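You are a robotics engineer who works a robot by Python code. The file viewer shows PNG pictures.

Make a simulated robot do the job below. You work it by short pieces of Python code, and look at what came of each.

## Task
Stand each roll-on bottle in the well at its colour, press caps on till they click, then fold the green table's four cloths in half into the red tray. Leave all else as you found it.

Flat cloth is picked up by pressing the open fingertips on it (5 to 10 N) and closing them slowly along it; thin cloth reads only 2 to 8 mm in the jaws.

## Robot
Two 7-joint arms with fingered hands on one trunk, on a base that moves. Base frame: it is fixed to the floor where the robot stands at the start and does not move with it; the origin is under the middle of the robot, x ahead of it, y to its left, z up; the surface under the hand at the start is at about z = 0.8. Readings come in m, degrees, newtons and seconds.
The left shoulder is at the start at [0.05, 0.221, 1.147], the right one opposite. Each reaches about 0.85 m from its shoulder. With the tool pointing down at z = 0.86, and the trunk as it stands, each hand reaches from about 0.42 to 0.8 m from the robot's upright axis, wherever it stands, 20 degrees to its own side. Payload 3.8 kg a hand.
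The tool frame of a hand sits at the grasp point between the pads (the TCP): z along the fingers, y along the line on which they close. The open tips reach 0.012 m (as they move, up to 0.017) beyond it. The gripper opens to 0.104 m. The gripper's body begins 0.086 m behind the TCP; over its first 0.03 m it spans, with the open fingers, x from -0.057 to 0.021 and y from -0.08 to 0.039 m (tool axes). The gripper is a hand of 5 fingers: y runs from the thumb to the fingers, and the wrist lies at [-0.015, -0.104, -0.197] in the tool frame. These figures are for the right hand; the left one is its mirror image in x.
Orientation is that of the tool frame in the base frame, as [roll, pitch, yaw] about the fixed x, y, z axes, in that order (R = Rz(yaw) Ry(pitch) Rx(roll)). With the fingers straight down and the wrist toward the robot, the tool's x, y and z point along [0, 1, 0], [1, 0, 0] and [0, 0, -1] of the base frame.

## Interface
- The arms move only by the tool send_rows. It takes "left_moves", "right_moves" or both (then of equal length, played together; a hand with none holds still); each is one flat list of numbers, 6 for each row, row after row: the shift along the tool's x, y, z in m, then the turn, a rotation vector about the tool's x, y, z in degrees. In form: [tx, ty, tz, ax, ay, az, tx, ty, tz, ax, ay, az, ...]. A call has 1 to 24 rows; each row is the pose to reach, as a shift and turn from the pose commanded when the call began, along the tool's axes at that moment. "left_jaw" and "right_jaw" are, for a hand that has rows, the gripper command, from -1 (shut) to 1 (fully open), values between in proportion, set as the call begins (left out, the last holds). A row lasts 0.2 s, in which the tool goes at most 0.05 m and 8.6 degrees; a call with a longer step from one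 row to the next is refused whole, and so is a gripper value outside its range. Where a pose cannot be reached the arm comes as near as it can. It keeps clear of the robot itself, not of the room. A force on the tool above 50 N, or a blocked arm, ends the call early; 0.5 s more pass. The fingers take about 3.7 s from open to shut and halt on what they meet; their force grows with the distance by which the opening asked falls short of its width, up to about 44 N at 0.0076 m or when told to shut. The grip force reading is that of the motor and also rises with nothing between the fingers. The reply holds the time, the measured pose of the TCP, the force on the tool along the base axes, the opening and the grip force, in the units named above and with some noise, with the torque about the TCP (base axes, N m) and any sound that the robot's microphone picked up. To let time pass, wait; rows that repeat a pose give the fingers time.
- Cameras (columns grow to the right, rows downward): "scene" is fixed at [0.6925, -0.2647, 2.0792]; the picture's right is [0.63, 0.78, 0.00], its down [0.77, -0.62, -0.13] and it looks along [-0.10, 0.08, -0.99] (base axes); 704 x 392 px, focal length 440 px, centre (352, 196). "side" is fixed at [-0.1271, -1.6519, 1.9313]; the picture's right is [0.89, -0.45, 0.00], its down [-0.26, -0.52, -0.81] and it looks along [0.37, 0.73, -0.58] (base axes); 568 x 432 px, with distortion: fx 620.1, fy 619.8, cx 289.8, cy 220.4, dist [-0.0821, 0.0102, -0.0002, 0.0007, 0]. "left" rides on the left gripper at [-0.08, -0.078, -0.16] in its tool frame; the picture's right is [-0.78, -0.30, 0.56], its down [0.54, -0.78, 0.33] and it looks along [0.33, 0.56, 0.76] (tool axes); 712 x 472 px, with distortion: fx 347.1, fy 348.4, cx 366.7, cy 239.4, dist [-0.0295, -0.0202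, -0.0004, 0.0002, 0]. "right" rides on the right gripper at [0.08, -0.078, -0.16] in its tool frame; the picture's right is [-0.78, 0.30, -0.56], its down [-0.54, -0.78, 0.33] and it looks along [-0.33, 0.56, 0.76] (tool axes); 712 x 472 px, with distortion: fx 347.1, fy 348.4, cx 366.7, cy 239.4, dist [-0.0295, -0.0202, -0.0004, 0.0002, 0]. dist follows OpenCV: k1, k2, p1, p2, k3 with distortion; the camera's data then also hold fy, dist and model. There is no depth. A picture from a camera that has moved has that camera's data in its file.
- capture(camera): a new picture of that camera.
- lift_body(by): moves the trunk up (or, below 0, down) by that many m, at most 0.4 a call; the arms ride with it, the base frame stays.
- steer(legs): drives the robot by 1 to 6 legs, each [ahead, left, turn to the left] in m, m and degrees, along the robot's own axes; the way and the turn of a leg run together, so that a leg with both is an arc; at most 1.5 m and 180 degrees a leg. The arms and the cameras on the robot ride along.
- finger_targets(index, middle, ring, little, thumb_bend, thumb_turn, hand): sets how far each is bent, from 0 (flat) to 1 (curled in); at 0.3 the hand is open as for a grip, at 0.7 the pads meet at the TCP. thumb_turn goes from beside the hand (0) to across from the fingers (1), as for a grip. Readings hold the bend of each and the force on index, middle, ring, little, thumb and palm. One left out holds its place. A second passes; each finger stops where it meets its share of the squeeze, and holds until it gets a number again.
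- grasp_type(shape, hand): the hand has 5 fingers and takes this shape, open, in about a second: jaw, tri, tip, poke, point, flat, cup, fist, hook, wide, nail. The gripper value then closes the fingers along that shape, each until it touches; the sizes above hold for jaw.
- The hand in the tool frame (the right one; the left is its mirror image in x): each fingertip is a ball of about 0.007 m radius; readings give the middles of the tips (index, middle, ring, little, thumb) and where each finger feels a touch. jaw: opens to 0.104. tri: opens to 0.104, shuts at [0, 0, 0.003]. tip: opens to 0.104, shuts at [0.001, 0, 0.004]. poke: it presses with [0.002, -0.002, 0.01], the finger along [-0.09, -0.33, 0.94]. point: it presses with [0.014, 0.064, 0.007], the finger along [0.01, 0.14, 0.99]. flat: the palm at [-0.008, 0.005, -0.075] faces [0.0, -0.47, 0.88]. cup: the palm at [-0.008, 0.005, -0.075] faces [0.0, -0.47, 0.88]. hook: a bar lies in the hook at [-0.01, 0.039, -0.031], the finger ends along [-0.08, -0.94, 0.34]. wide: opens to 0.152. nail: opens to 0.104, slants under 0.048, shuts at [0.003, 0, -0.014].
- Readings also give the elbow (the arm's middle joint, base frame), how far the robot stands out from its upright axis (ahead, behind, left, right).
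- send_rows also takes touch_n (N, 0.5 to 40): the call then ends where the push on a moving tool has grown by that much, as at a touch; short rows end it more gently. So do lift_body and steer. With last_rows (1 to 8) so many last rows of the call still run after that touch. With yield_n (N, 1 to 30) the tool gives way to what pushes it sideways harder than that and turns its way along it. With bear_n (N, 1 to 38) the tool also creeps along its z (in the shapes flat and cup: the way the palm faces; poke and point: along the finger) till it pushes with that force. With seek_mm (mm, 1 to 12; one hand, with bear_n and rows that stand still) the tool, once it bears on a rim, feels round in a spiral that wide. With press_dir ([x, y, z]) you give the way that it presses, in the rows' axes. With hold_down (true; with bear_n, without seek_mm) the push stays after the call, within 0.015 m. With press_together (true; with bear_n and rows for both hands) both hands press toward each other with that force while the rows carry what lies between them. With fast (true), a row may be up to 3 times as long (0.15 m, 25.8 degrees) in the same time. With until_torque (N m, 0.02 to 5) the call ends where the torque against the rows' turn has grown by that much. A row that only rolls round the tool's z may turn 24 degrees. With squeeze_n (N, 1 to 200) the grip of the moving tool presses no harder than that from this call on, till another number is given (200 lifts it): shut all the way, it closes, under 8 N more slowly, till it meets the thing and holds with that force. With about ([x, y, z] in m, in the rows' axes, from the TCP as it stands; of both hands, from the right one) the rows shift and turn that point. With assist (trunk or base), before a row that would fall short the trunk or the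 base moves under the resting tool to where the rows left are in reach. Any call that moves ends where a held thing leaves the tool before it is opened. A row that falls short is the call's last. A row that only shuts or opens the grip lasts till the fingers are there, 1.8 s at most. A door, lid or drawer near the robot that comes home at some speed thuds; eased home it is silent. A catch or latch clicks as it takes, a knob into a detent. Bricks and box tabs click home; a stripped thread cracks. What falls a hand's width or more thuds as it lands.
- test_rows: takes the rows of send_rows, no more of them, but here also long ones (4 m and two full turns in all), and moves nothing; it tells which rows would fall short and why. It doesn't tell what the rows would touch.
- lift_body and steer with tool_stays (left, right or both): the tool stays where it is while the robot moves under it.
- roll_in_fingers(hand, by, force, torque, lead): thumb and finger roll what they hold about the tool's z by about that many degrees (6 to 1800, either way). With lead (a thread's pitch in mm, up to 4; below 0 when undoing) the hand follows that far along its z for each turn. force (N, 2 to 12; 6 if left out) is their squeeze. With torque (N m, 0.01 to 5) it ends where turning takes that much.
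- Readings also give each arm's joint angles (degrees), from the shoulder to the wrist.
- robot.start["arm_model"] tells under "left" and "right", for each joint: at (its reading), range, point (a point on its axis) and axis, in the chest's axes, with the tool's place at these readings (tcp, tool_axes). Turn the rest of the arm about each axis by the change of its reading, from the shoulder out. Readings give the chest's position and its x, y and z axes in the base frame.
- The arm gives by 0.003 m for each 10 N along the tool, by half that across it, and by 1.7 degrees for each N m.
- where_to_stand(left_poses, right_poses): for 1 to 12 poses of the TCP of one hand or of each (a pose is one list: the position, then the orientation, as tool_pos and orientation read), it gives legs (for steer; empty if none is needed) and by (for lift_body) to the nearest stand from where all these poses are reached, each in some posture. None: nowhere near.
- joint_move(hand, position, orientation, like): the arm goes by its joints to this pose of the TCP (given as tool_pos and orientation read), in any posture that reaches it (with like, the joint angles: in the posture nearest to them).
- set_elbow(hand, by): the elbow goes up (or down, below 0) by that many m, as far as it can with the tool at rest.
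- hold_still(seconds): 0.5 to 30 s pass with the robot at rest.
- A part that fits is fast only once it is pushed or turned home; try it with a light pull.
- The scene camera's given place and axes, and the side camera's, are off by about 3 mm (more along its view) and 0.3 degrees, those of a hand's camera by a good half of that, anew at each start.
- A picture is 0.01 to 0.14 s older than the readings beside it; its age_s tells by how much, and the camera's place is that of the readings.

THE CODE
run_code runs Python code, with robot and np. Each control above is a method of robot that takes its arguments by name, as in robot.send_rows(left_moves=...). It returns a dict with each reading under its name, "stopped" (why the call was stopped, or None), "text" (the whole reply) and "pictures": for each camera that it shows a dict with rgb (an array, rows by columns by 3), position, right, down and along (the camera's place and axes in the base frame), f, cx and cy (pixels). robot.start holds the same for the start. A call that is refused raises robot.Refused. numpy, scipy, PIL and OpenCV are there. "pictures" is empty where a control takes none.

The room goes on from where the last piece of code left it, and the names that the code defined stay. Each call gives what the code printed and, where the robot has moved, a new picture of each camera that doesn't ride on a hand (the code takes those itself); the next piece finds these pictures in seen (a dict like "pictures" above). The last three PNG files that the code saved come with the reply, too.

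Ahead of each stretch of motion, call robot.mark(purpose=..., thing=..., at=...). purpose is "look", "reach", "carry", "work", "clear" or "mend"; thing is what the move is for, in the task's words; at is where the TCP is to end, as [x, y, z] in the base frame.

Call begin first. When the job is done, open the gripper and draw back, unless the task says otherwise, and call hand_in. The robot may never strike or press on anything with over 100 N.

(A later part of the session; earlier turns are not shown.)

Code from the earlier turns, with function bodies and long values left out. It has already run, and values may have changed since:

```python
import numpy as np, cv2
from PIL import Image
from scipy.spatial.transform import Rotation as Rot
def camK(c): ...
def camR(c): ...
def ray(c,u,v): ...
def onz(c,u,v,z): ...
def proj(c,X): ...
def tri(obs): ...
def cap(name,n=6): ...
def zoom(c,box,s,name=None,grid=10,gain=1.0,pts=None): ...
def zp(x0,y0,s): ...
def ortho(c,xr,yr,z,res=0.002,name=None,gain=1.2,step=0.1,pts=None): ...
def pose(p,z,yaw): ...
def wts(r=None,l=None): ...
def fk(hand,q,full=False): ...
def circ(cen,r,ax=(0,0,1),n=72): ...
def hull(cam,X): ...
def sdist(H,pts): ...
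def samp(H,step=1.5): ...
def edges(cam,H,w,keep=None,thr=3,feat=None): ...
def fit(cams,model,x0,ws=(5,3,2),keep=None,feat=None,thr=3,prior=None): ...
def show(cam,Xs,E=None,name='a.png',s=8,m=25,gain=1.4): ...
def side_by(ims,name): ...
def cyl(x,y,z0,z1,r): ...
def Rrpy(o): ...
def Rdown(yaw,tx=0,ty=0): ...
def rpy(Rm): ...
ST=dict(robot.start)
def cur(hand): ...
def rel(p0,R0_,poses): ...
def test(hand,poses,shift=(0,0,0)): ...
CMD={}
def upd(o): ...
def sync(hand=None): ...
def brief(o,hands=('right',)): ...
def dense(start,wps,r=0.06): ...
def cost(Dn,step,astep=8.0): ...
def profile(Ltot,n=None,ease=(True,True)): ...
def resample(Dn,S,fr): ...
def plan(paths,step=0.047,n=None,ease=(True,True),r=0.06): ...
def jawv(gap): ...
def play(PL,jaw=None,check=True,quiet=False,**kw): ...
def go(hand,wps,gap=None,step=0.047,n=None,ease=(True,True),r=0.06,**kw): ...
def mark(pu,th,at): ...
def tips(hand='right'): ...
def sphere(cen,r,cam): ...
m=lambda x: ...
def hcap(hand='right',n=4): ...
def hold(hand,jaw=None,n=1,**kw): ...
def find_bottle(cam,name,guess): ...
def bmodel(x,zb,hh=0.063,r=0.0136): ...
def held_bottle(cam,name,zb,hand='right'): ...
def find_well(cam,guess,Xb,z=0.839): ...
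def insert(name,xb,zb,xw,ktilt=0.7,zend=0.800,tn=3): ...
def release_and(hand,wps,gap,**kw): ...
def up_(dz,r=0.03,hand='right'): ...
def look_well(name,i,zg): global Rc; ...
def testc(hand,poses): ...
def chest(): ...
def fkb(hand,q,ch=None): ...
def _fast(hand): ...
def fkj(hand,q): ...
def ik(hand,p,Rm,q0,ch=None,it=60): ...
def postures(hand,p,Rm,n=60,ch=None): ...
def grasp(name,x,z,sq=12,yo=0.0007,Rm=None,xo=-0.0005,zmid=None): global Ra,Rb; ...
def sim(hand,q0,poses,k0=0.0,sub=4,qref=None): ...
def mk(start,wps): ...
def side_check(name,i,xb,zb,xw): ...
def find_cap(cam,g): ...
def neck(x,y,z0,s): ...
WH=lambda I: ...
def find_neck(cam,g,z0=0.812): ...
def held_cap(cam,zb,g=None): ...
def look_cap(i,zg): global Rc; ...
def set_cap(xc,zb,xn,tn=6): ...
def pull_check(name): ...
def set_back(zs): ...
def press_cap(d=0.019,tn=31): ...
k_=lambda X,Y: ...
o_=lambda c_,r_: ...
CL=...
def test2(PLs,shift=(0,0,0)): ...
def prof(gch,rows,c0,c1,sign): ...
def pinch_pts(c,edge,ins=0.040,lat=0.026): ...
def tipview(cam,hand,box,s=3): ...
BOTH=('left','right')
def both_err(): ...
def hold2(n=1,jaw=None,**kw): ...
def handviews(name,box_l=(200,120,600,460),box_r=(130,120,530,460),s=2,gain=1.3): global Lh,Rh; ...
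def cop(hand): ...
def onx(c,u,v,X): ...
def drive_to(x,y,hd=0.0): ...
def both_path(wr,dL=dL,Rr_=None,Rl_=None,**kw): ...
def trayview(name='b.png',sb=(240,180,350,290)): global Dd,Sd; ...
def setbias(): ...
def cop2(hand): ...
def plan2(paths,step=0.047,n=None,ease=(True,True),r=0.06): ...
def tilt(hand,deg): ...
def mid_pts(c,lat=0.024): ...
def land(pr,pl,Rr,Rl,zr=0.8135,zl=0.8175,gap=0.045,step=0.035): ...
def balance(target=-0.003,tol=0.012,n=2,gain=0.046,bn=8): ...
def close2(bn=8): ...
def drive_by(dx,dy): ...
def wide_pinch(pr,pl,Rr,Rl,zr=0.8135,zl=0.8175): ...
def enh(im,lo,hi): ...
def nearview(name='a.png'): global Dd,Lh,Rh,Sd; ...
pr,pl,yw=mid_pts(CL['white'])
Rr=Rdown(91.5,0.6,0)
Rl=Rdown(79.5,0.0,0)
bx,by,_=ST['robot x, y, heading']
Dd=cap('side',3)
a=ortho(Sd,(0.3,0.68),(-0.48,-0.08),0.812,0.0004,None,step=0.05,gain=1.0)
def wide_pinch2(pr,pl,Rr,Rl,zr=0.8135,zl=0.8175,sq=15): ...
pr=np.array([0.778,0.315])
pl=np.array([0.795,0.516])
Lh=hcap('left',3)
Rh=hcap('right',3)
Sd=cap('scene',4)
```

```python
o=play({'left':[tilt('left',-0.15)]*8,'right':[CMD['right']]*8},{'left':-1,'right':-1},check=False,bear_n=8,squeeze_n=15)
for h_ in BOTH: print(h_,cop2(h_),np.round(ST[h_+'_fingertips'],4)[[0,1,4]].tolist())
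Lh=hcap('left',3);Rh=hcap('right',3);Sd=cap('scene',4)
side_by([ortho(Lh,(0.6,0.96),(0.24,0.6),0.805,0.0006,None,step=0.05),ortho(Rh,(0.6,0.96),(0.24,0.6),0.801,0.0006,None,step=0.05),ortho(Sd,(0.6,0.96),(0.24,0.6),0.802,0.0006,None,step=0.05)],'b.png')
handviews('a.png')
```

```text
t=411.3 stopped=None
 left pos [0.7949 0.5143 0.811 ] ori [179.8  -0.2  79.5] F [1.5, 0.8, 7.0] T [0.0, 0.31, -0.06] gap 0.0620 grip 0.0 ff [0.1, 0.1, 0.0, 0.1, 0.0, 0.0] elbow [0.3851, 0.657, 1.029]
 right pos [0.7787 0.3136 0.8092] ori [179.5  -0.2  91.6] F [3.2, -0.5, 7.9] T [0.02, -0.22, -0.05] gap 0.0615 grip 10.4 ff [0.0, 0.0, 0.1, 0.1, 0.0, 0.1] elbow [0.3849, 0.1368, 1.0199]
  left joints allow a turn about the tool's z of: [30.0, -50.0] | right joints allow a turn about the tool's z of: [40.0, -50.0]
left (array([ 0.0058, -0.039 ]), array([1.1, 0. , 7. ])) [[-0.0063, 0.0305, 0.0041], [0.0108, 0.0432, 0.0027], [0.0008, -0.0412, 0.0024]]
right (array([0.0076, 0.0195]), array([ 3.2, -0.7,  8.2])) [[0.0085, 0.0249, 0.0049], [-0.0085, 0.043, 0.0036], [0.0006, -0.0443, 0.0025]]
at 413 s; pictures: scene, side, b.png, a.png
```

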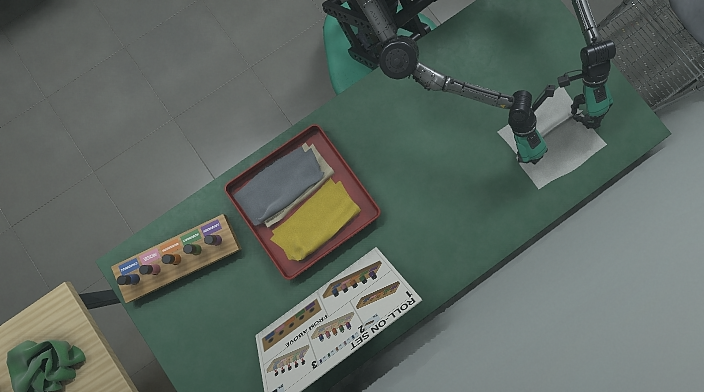

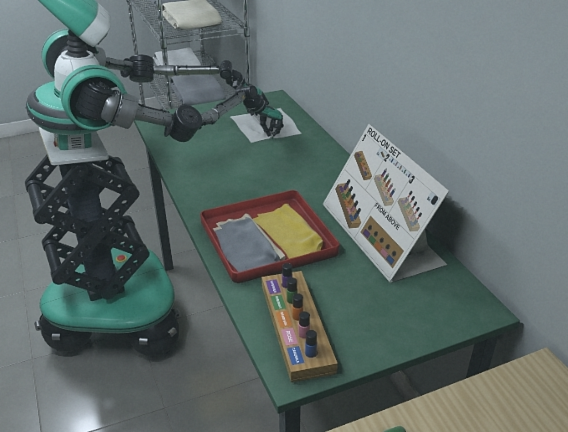

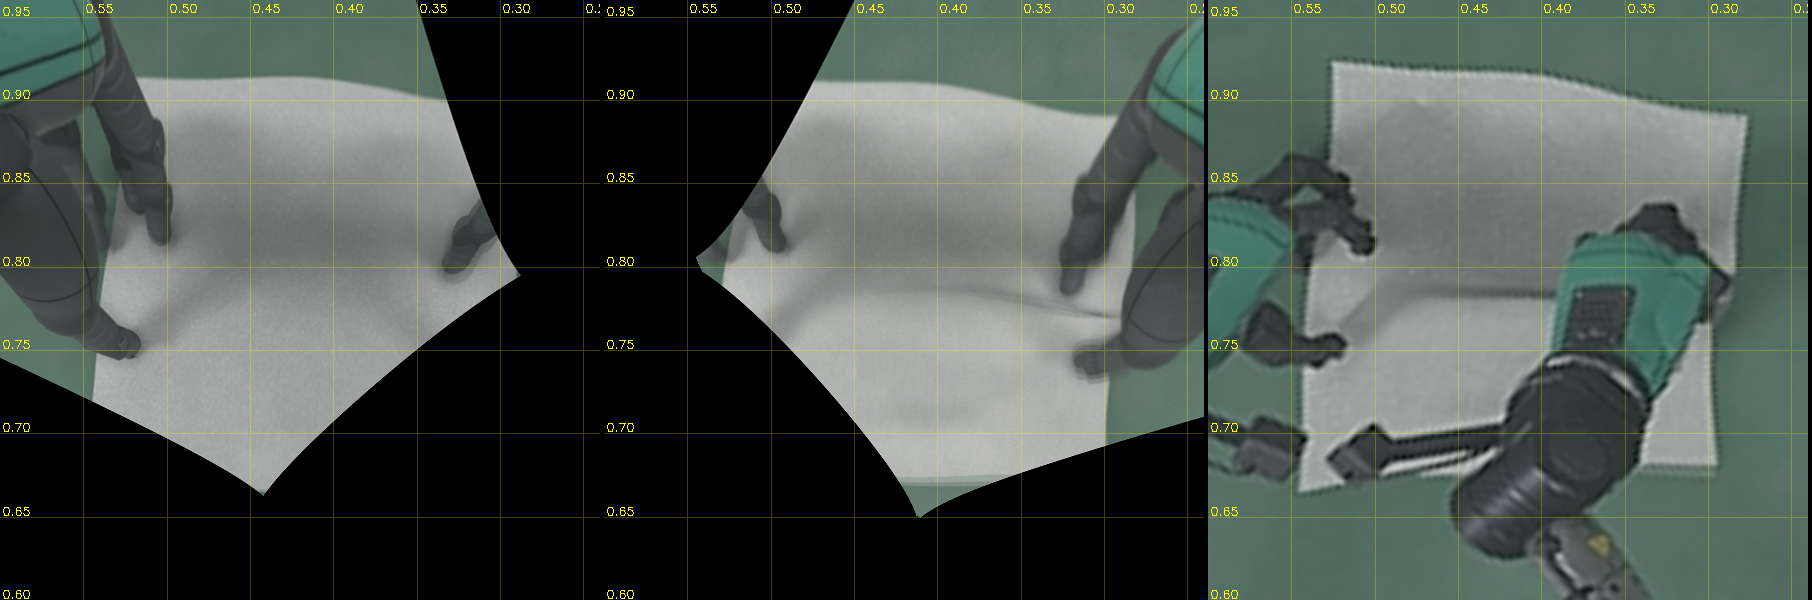

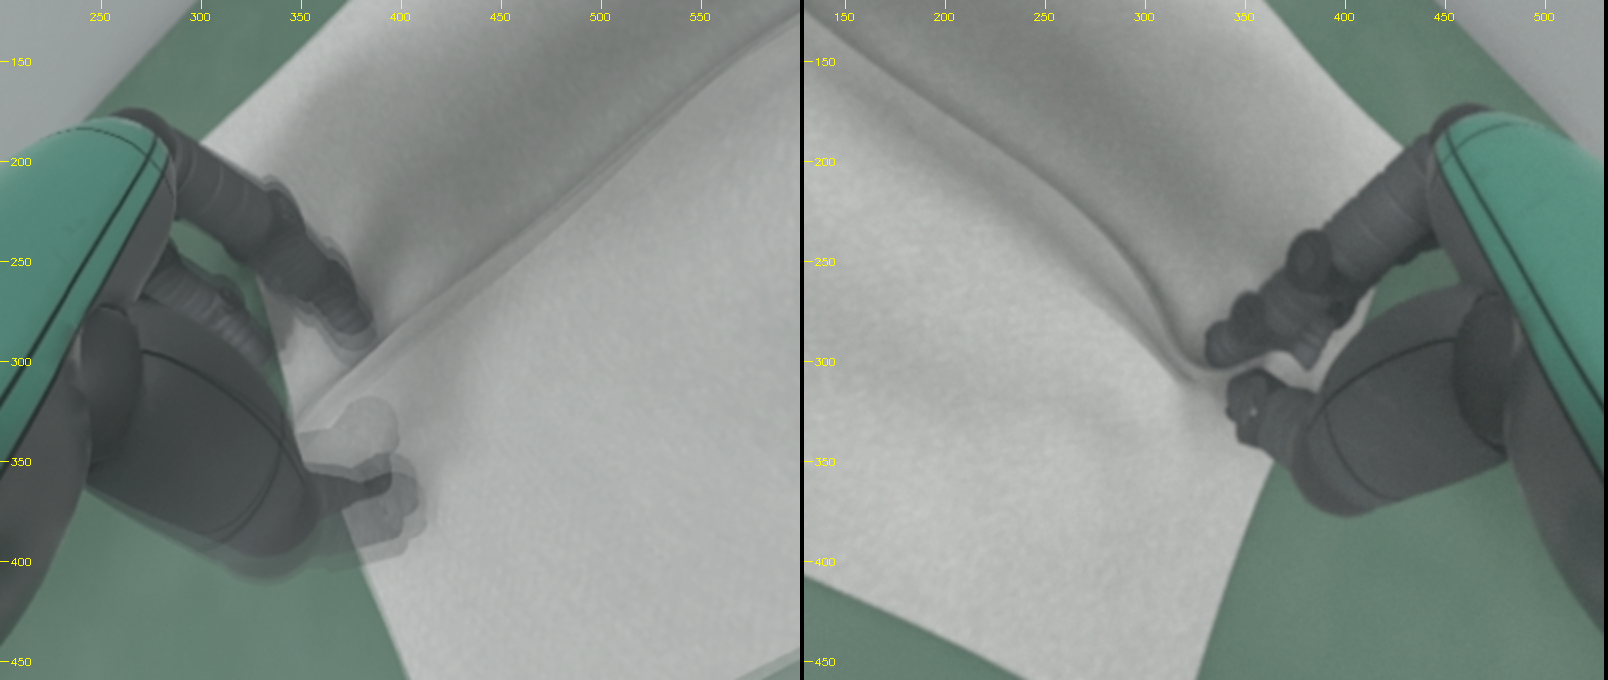

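```python
o=upd(robot.capture(camera='scene'));brief(o,BOTH)
for h_ in BOTH: print(h_,cop2(h_),np.round(ST[h_+'_fingertips'],4)[[0,1,4]].tolist())
Lh=hcap('left',3);Rh=hcap('right',3);Sd=cap('scene',4)
side_by([ortho(Lh,(0.6,0.96),(0.24,0.6),0.805,0.0006,None,step=0.05),ortho(Rh,(0.6,0.96),(0.24,0.6),0.801,0.0006,None,step=0.05),ortho(Sd,(0.6,0.96),(0.24,0.6),0.802,0.0006,None,step=0.05)],'b.png')
handviews('a.png')
```

```text
Traceback (most recent call last):
  File "code157", line 1, in <module>
    o=upd(robot.capture(camera='scene'));brief(o,BOTH)
                                         ~~~~~^^^^^^^^
  File "code11", line 10, in brief
    s='t=%.1f stopped=%s'%(o['time'],o['stopped'])
                           ~^^^^^^^^
KeyError: 'time'
at 415 s; pictures: none, as the robot has not moved
```

```python
o=upd(robot.hold_still(seconds=0.5));brief(o,BOTH)
for h_ in BOTH: print(h_,cop2(h_),np.round(ST[h_+'_fingertips'],4)[[0,1,4]].tolist())
Lh=hcap('left',3);Rh=hcap('right',3);Sd=cap('scene',4)
side_by([ortho(Lh,(0.6,0.96),(0.24,0.6),0.805,0.0006,None,step=0.05),ortho(Rh,(0.6,0.96),(0.24,0.6),0.801,0.0006,None,step=0.05),ortho(Sd,(0.6,0.96),(0.24,0.6),0.802,0.0006,None,step=0.05)],'b.png')
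handviews('a.png')
```

```text
t=415.4 stopped=None
 left pos [0.7949 0.5144 0.8103] ori [179.7  -0.1  79.6] F [3.1, 0.3, 5.9] T [-0.06, 0.1, -0.01] gap 0.0110 grip 14.8 ff [0.0, 0.0, 0.0, 0.0, 0.0, 0.0] elbow [0.3851, 0.657, 1.029]
 right pos [0.7773 0.3164 0.8078] ori [-179.9   -0.3   91.6] F [0.5, 3.0, 6.7] T [-0.02, 0.05, -0.05] gap 0.0050 grip 14.9 ff [0.0, 0.0, 0.1, 0.0, 0.1, 0.0] elbow [0.3859, 0.1401, 1.0201]
left (array([ 0.0038, -0.0122]), array([ 2.7, -0.5,  5.9])) [[-0.0103, -0.0006, 0.0034], [0.0101, 0.0154, 0.0016], [-0.0014, -0.0123, 0.0018]]
right (array([-0.0008, -0.0122]), array([0.5, 2.8, 7. ])) [[0.006, 0.0, 0.0029], [-0.0091, 0.007, 0.0011], [-0.003, -0.0094, 0.0009]]
at 416 s; pictures: scene, side, b.png, a.png
```

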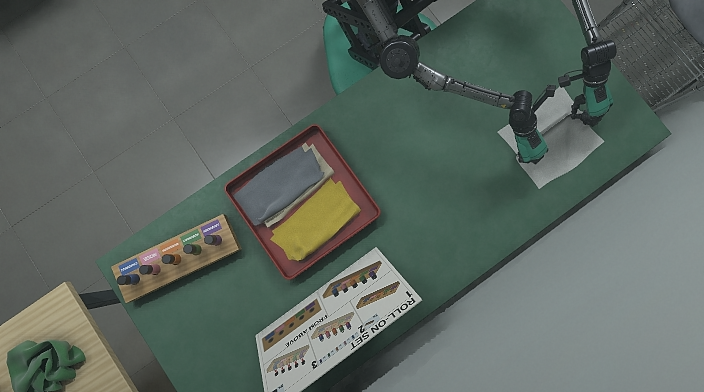

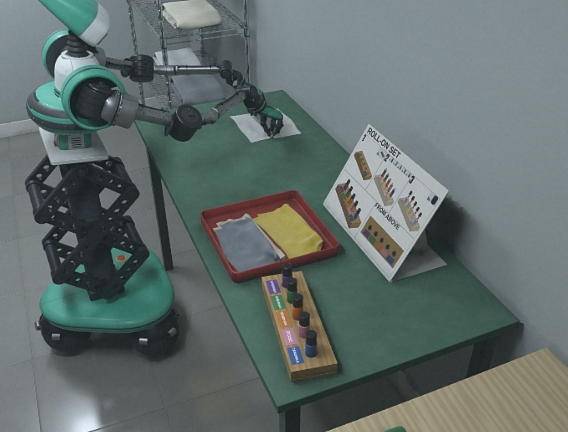

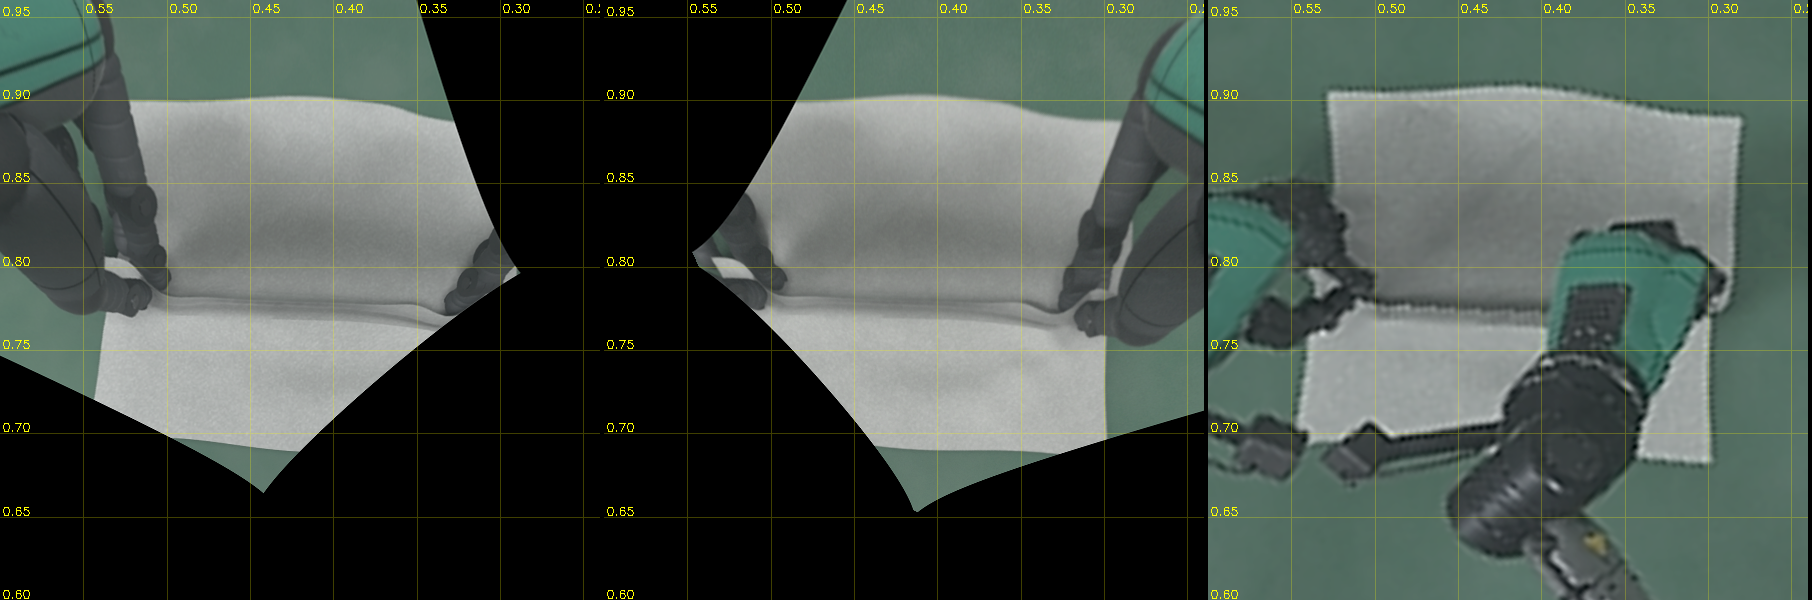

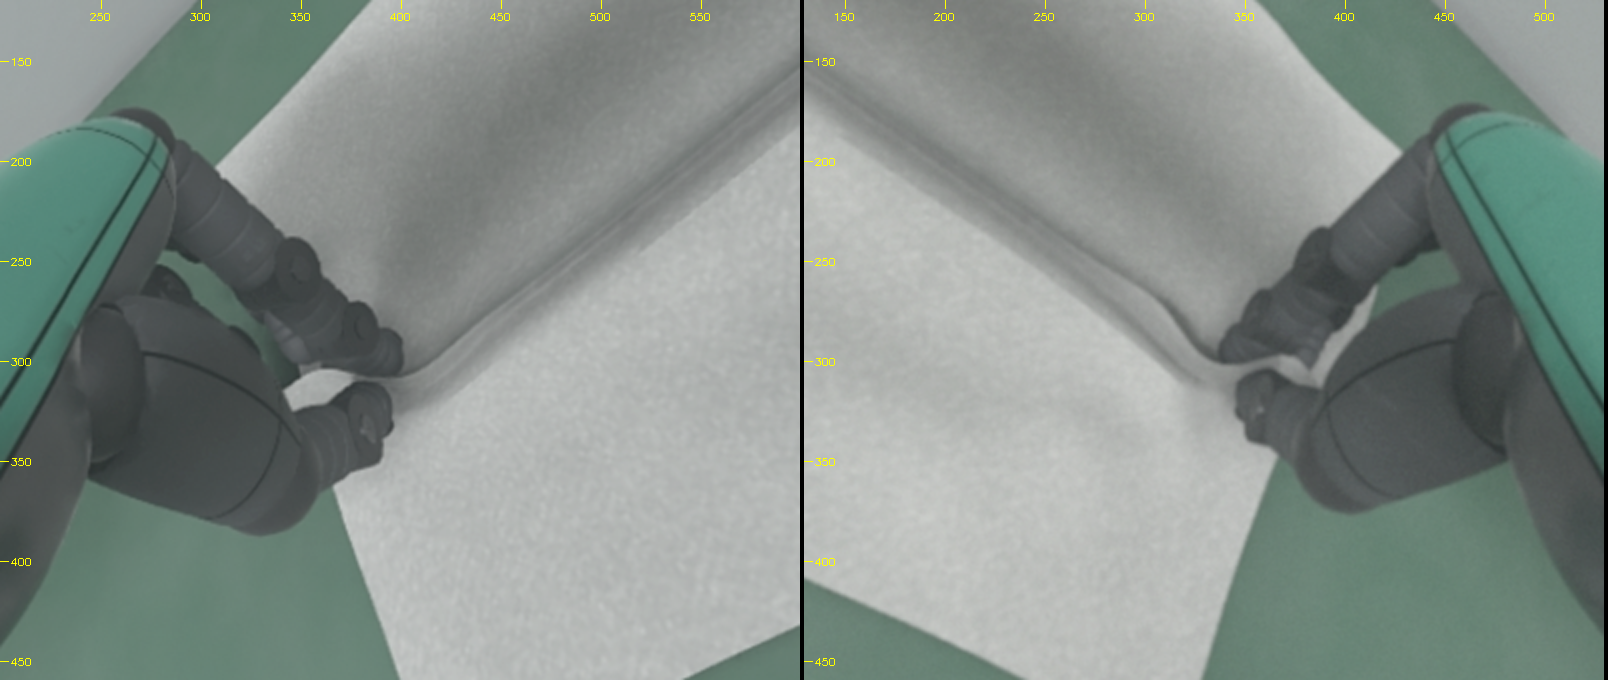

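```python
sync()
pr0,Rr0=CMD['right'];pl0,Rl0=CMD['left']
mark('carry','white cloth',[pr0[0],pr0[1],0.86])
PL=plan2({'right':[(pr0+np.array([-0.003,0,0.052]),Rr0)],'left':[(pl0+np.array([-0.003,0,0.052]),Rl0)]},step=0.011,ease=(True,False))
o=play(PL)
for h_ in BOTH: print(h_,np.round(ST[h_+'_fingertips'],4)[[0,1,4]].tolist())
Sd=cap('scene',3);Dd=cap('side',3)
side_by([zoom(Dd,(200,70,330,160),7,gain=1.2),ortho(Sd,(0.6,0.96),(0.24,0.6),0.802,0.0006,None,step=0.05)],'b.png')
handviews('a.png')
```

```text
t=417.5 stopped=None
 right pos [0.7742 0.3137 0.8547] ori [-179.7   -0.1   91.5] F [0.3, 1.5, -0.4] T [-0.05, -0.01, -0.01] gap 0.0047 grip 14.8 ff [0.1, 0.0, 0.1, 0.1, 0.1, 0.0] elbow [0.389, 0.1269, 1.0308]
 left pos [0.7916 0.514  0.8575] ori [-180.    -0.1   79.6] F [0.6, -0.3, -0.1] T [-0.18, 0.07, -0.09] gap 0.0095 grip 15.1 ff [0.1, 0.1, 0.0, 0.0, 0.0, 0.0] elbow [0.387, 0.6711, 1.0399]
  left joints allow a turn about the tool's z of: [40.0, -60.0] | right joints allow a turn about the tool's z of: [50.0, -50.0]
left [[-0.0033, -0.0007, 0.0023], [0.0102, 0.0125, 0.0019], [0.0061, -0.0089, 0.0001]]
right [[0.006, 0.0, 0.0029], [-0.0091, 0.007, 0.0011], [-0.0039, -0.0101, 0.0012]]
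at 418 s; pictures: scene, side, b.png, a.png
```

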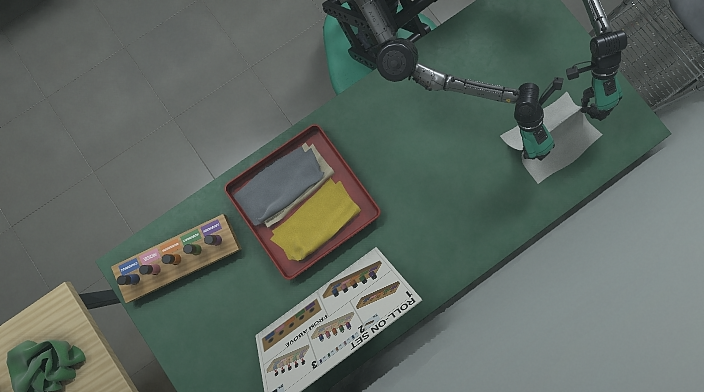

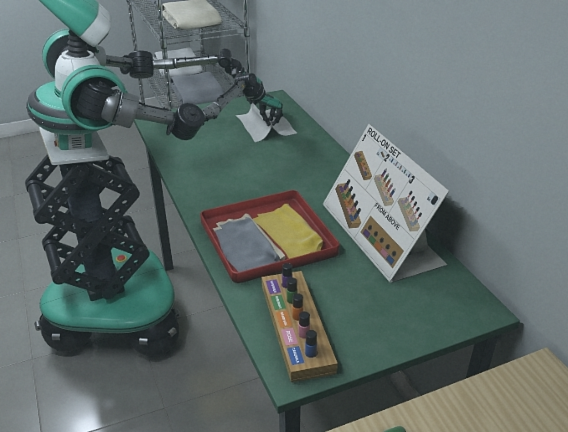

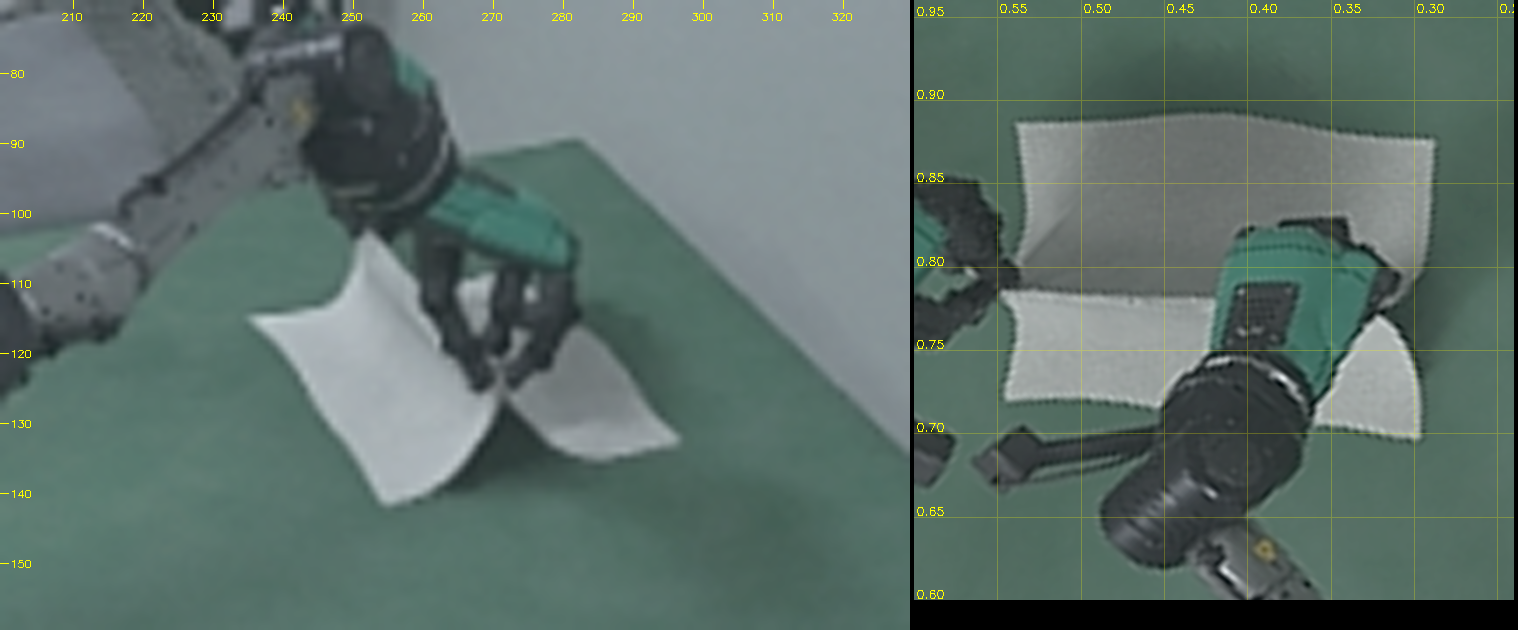

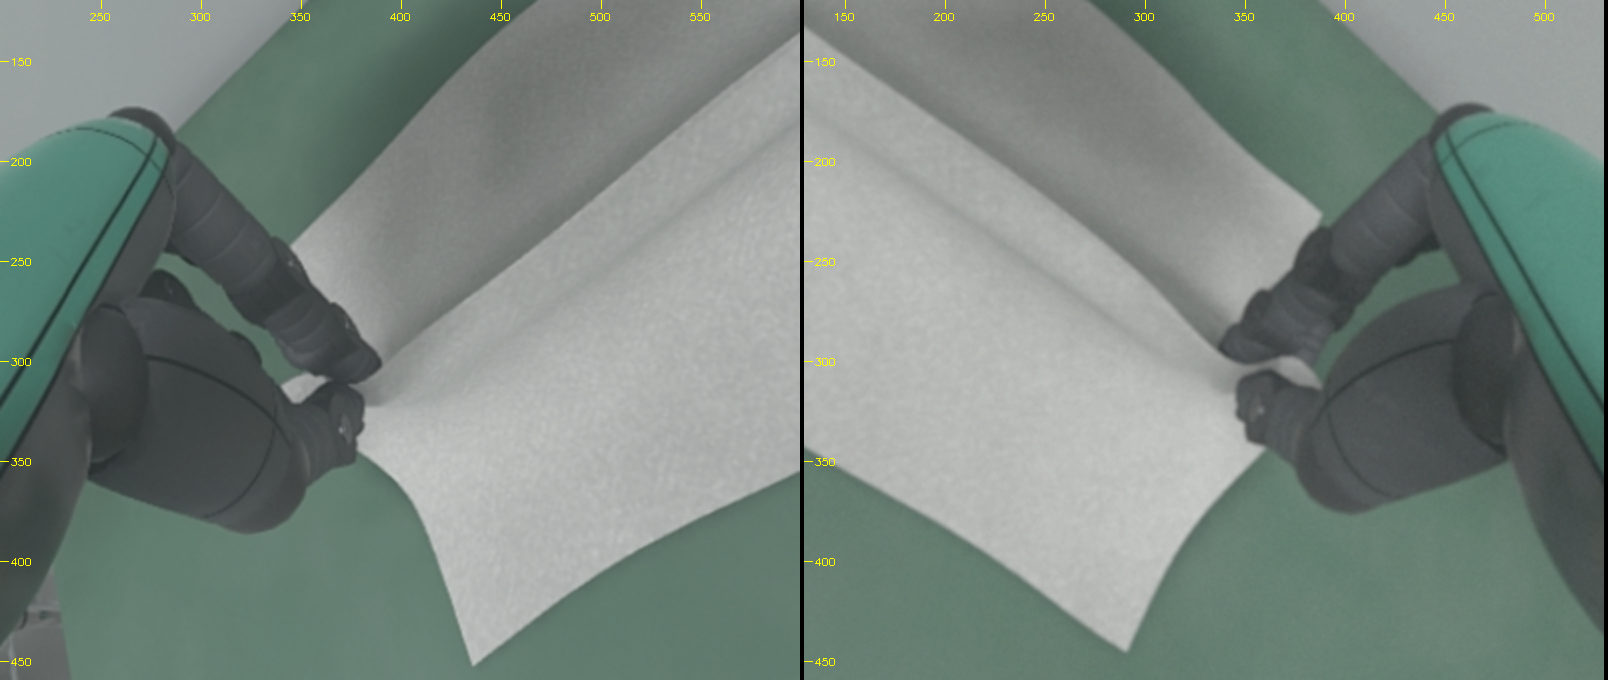

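```python
pr1,Rr1=CMD['right'];pl1,Rl1=CMD['left']
Rz2=Rot.from_euler('z',2,degrees=True).as_matrix()
mark('carry','white cloth',[0.475,-0.386,0.99])
tr=np.array([0.655,0.294,0.988]); tl=tr+np.array([0.009,0.2005,0.003])
PL=plan2({'right':[(pr1+np.array([-0.003,0,0.105]),Rr1,0.04),(tr,Rz2@Rr1)],'left':[(pl1+np.array([-0.003,0,0.105]),Rl1,0.04),(tl,Rz2@Rl1)]},step=0.024)
o=play(PL)
if o is not None and not o['stopped'] and ST['right_gripper_force']>8 and ST['left_gripper_force']>8:
    Lh=hcap('left',1);Rh=hcap('right',1)
    Image.fromarray(np.hstack([Lh['rgb'],Rh['rgb']])).save('a.png')
    Dd=cap('side',2); zoom(Dd,(180,40,330,160),7,'b.png',gain=1.2)
```

```text
t=420.3 stopped=None
 right pos [0.6541 0.2932 0.9822] ori [-179.9   -0.1   93.4] F [-0.1, 2.6, -0.5] T [-0.06, -0.05, -0.05] gap 0.0047 grip 14.8 ff [0.0, 0.1, 0.1, 0.1, 0.0, 0.1] elbow [0.3641, 0.0409, 1.037]
 left pos [0.6644 0.4946 0.9873] ori [-180.    -0.3   81.3] F [0.7, -1.3, -0.3] T [-0.12, 0.11, -0.05] gap 0.0095 grip 15.3 ff [0.0, 0.1, 0.1, 0.0, 0.1, 0.0] elbow [0.361, 0.7451, 1.048]
  left joints allow a turn about the tool's z of: [120.0, -120.0] | right joints allow a turn about the tool's z of: [120.0, -130.0]
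at 421 s; pictures: scene, side, a.png, b.png
```

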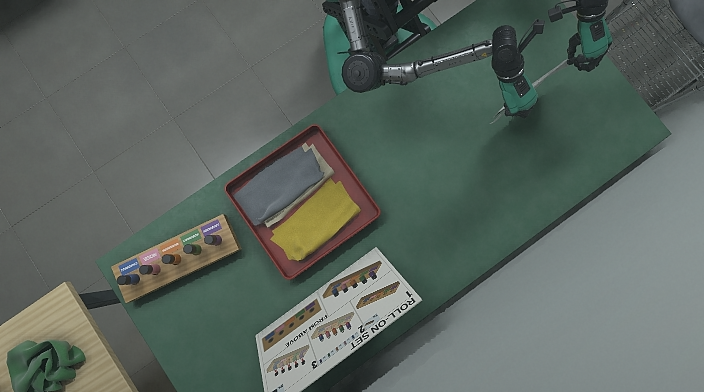

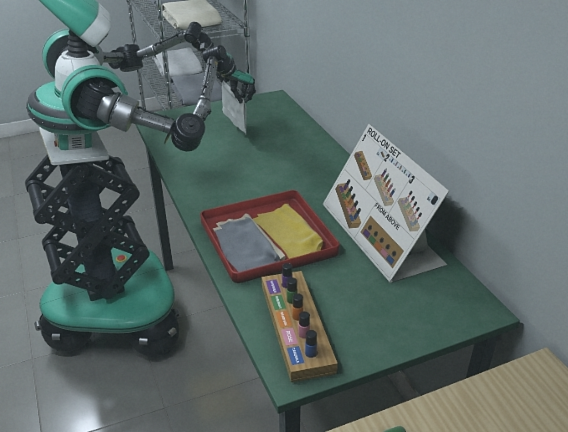

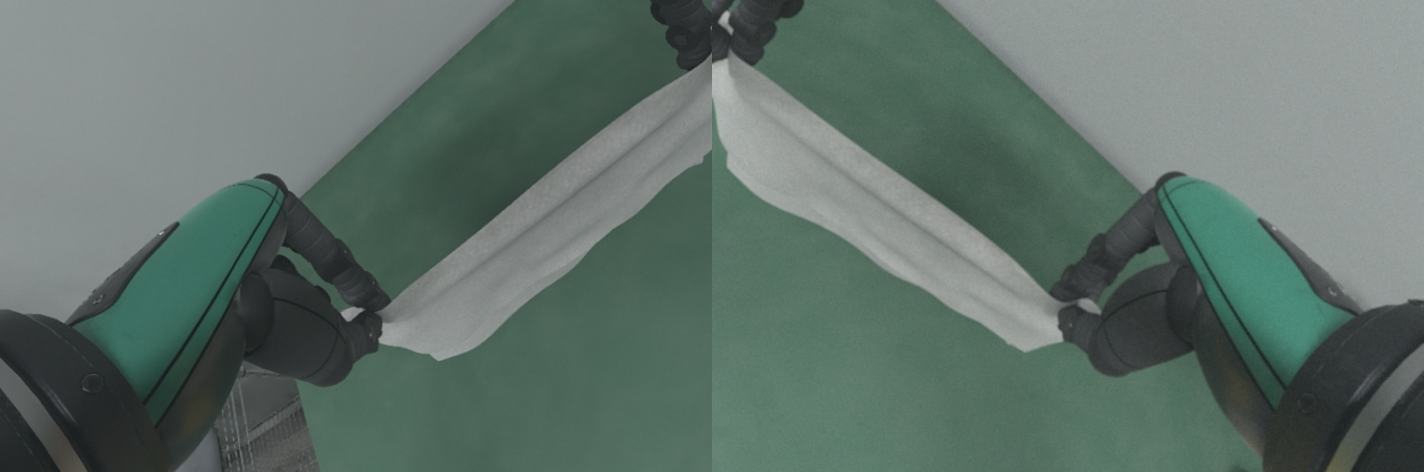

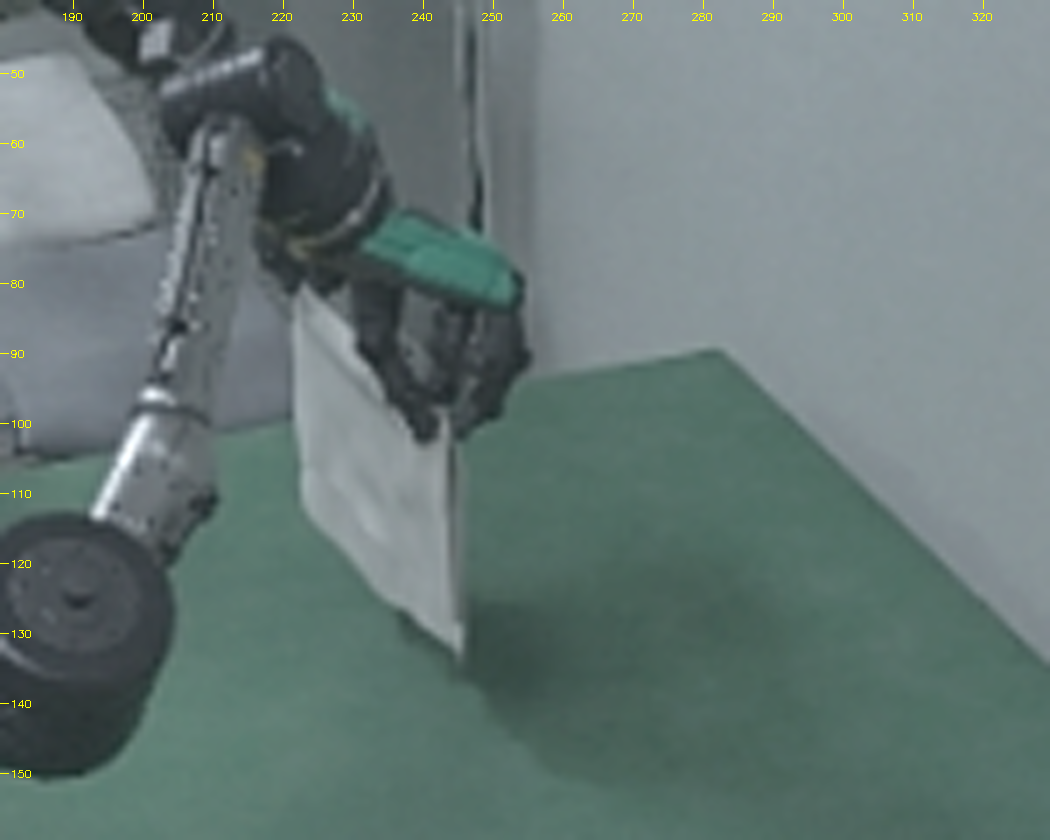

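```python
o=drive_by(0.475-0.654,-0.386-0.293)
Lh=hcap('left',3);Rh=hcap('right',3);Dd=cap('side',4);Sd=cap('scene',3)
Image.fromarray(enh(np.hstack([Lh['rgb'],Rh['rgb']]),30,200)).save('a.png')
side_by([zoom(Dd,(210,150,330,270),7,gain=1.2),ortho(Sd,(0.3,0.68),(-0.48,-0.08),0.85,0.00045,None,step=0.05)],'b.png')
```

```text
t=426.6 stopped=None
 left pos [ 0.4832 -0.1747  0.9863] ori [-179.9   -0.2   80.9] F [0.6, -1.9, -0.2] T [-0.12, 0.09, -0.05] gap 0.0095 grip 15.2 ff [0.0, 0.0, 0.1, 0.0, 0.0, 0.1] elbow [0.181, 0.0769, 1.047]
 right pos [ 0.4715 -0.3762  0.9821] ori [-179.8    0.    93. ] F [0.0, 2.9, -0.6] T [-0.02, -0.06, -0.03] gap 0.0047 grip 15.3 ff [0.0, 0.0, 0.0, 0.0, 0.0, 0.1] elbow [0.1801, -0.626, 1.0369]
[-0.1129, -0.279, -0.1]
at 428 s; pictures: scene, side, a.png, b.png
```

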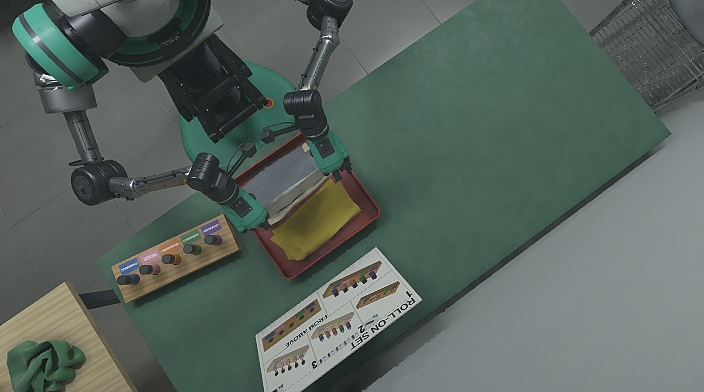

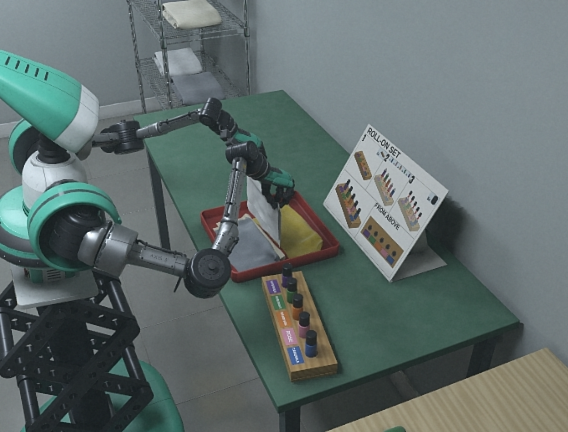

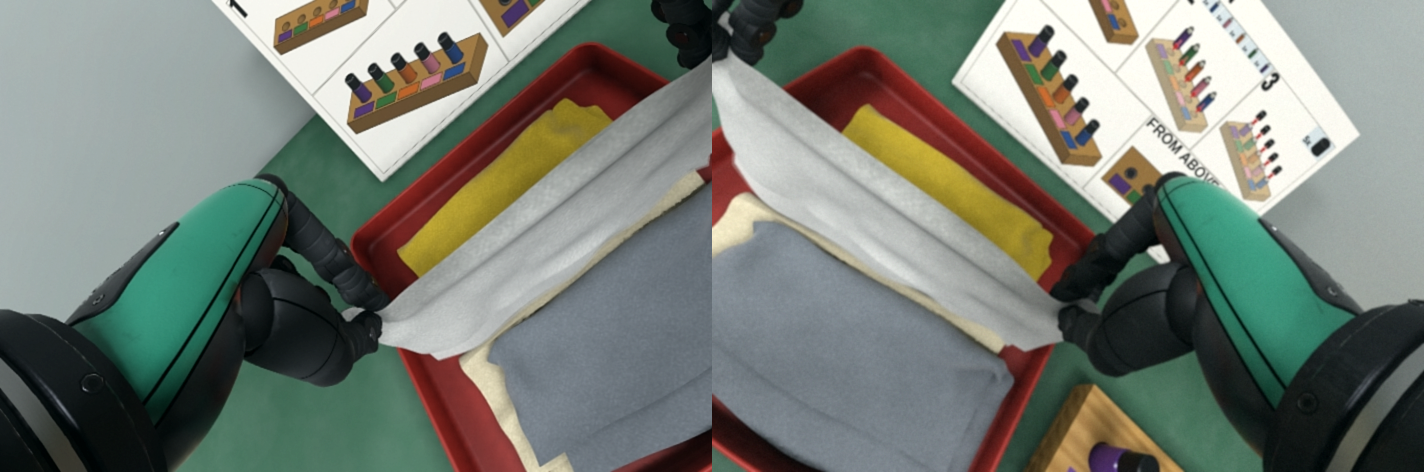

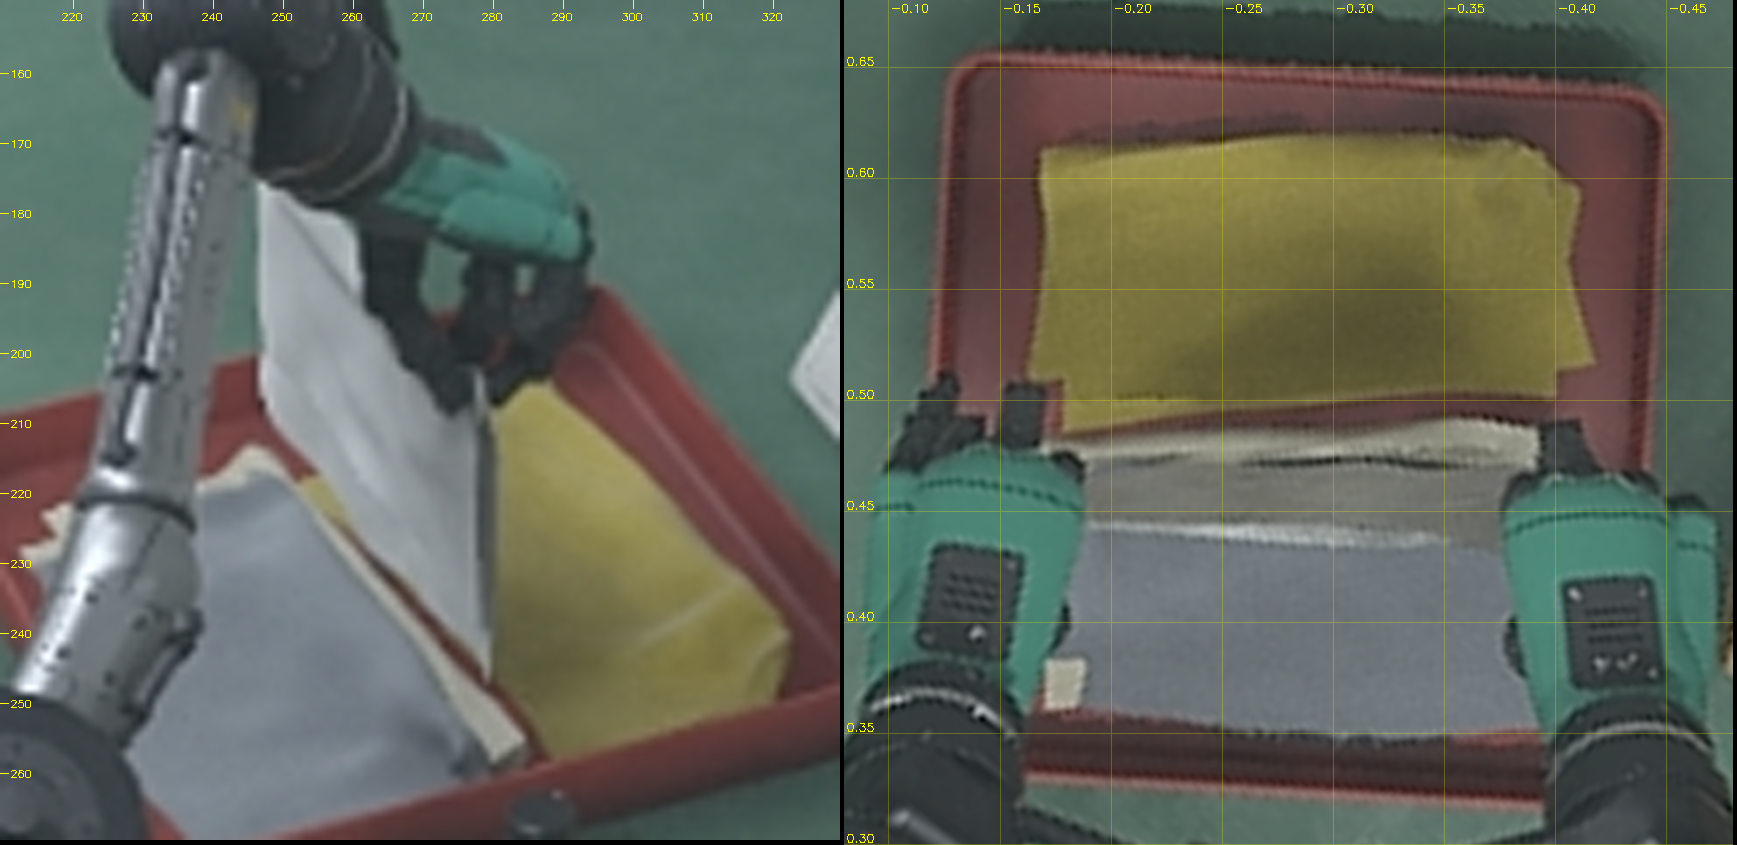

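```python
Lh=hcap('left',6);Rh=hcap('right',6);Dd=cap('side',10)
a=enh(zoom(Lh,(370,230,600,380),4,gain=1.0,grid=20),70,190);b=enh(zoom(Rh,(140,230,370,380),4,gain=1.0,grid=20),70,190)
side_by([a,b],'a.png')
a=enh(zoom(Lh,(560,60,712,260),4,gain=1.0,grid=20),70,190);b=enh(zoom(Rh,(0,60,152,260),4,gain=1.0,grid=20),70,190)
side_by([a,b,enh(zoom(Dd,(262,198,292,254),14,gain=1.0,grid=5),50,170)],'b.png')
for h_ in BOTH: print(h_,np.round(tips(h_)[[0,4]],4))
```

```text
left [[ 0.482  -0.1778  0.984 ]
 [ 0.4754 -0.1673  0.9862]]
right [[ 0.4712 -0.3702  0.9792]
 [ 0.4616 -0.3806  0.9809]]
at 428 s; pictures: a.png, b.png
```

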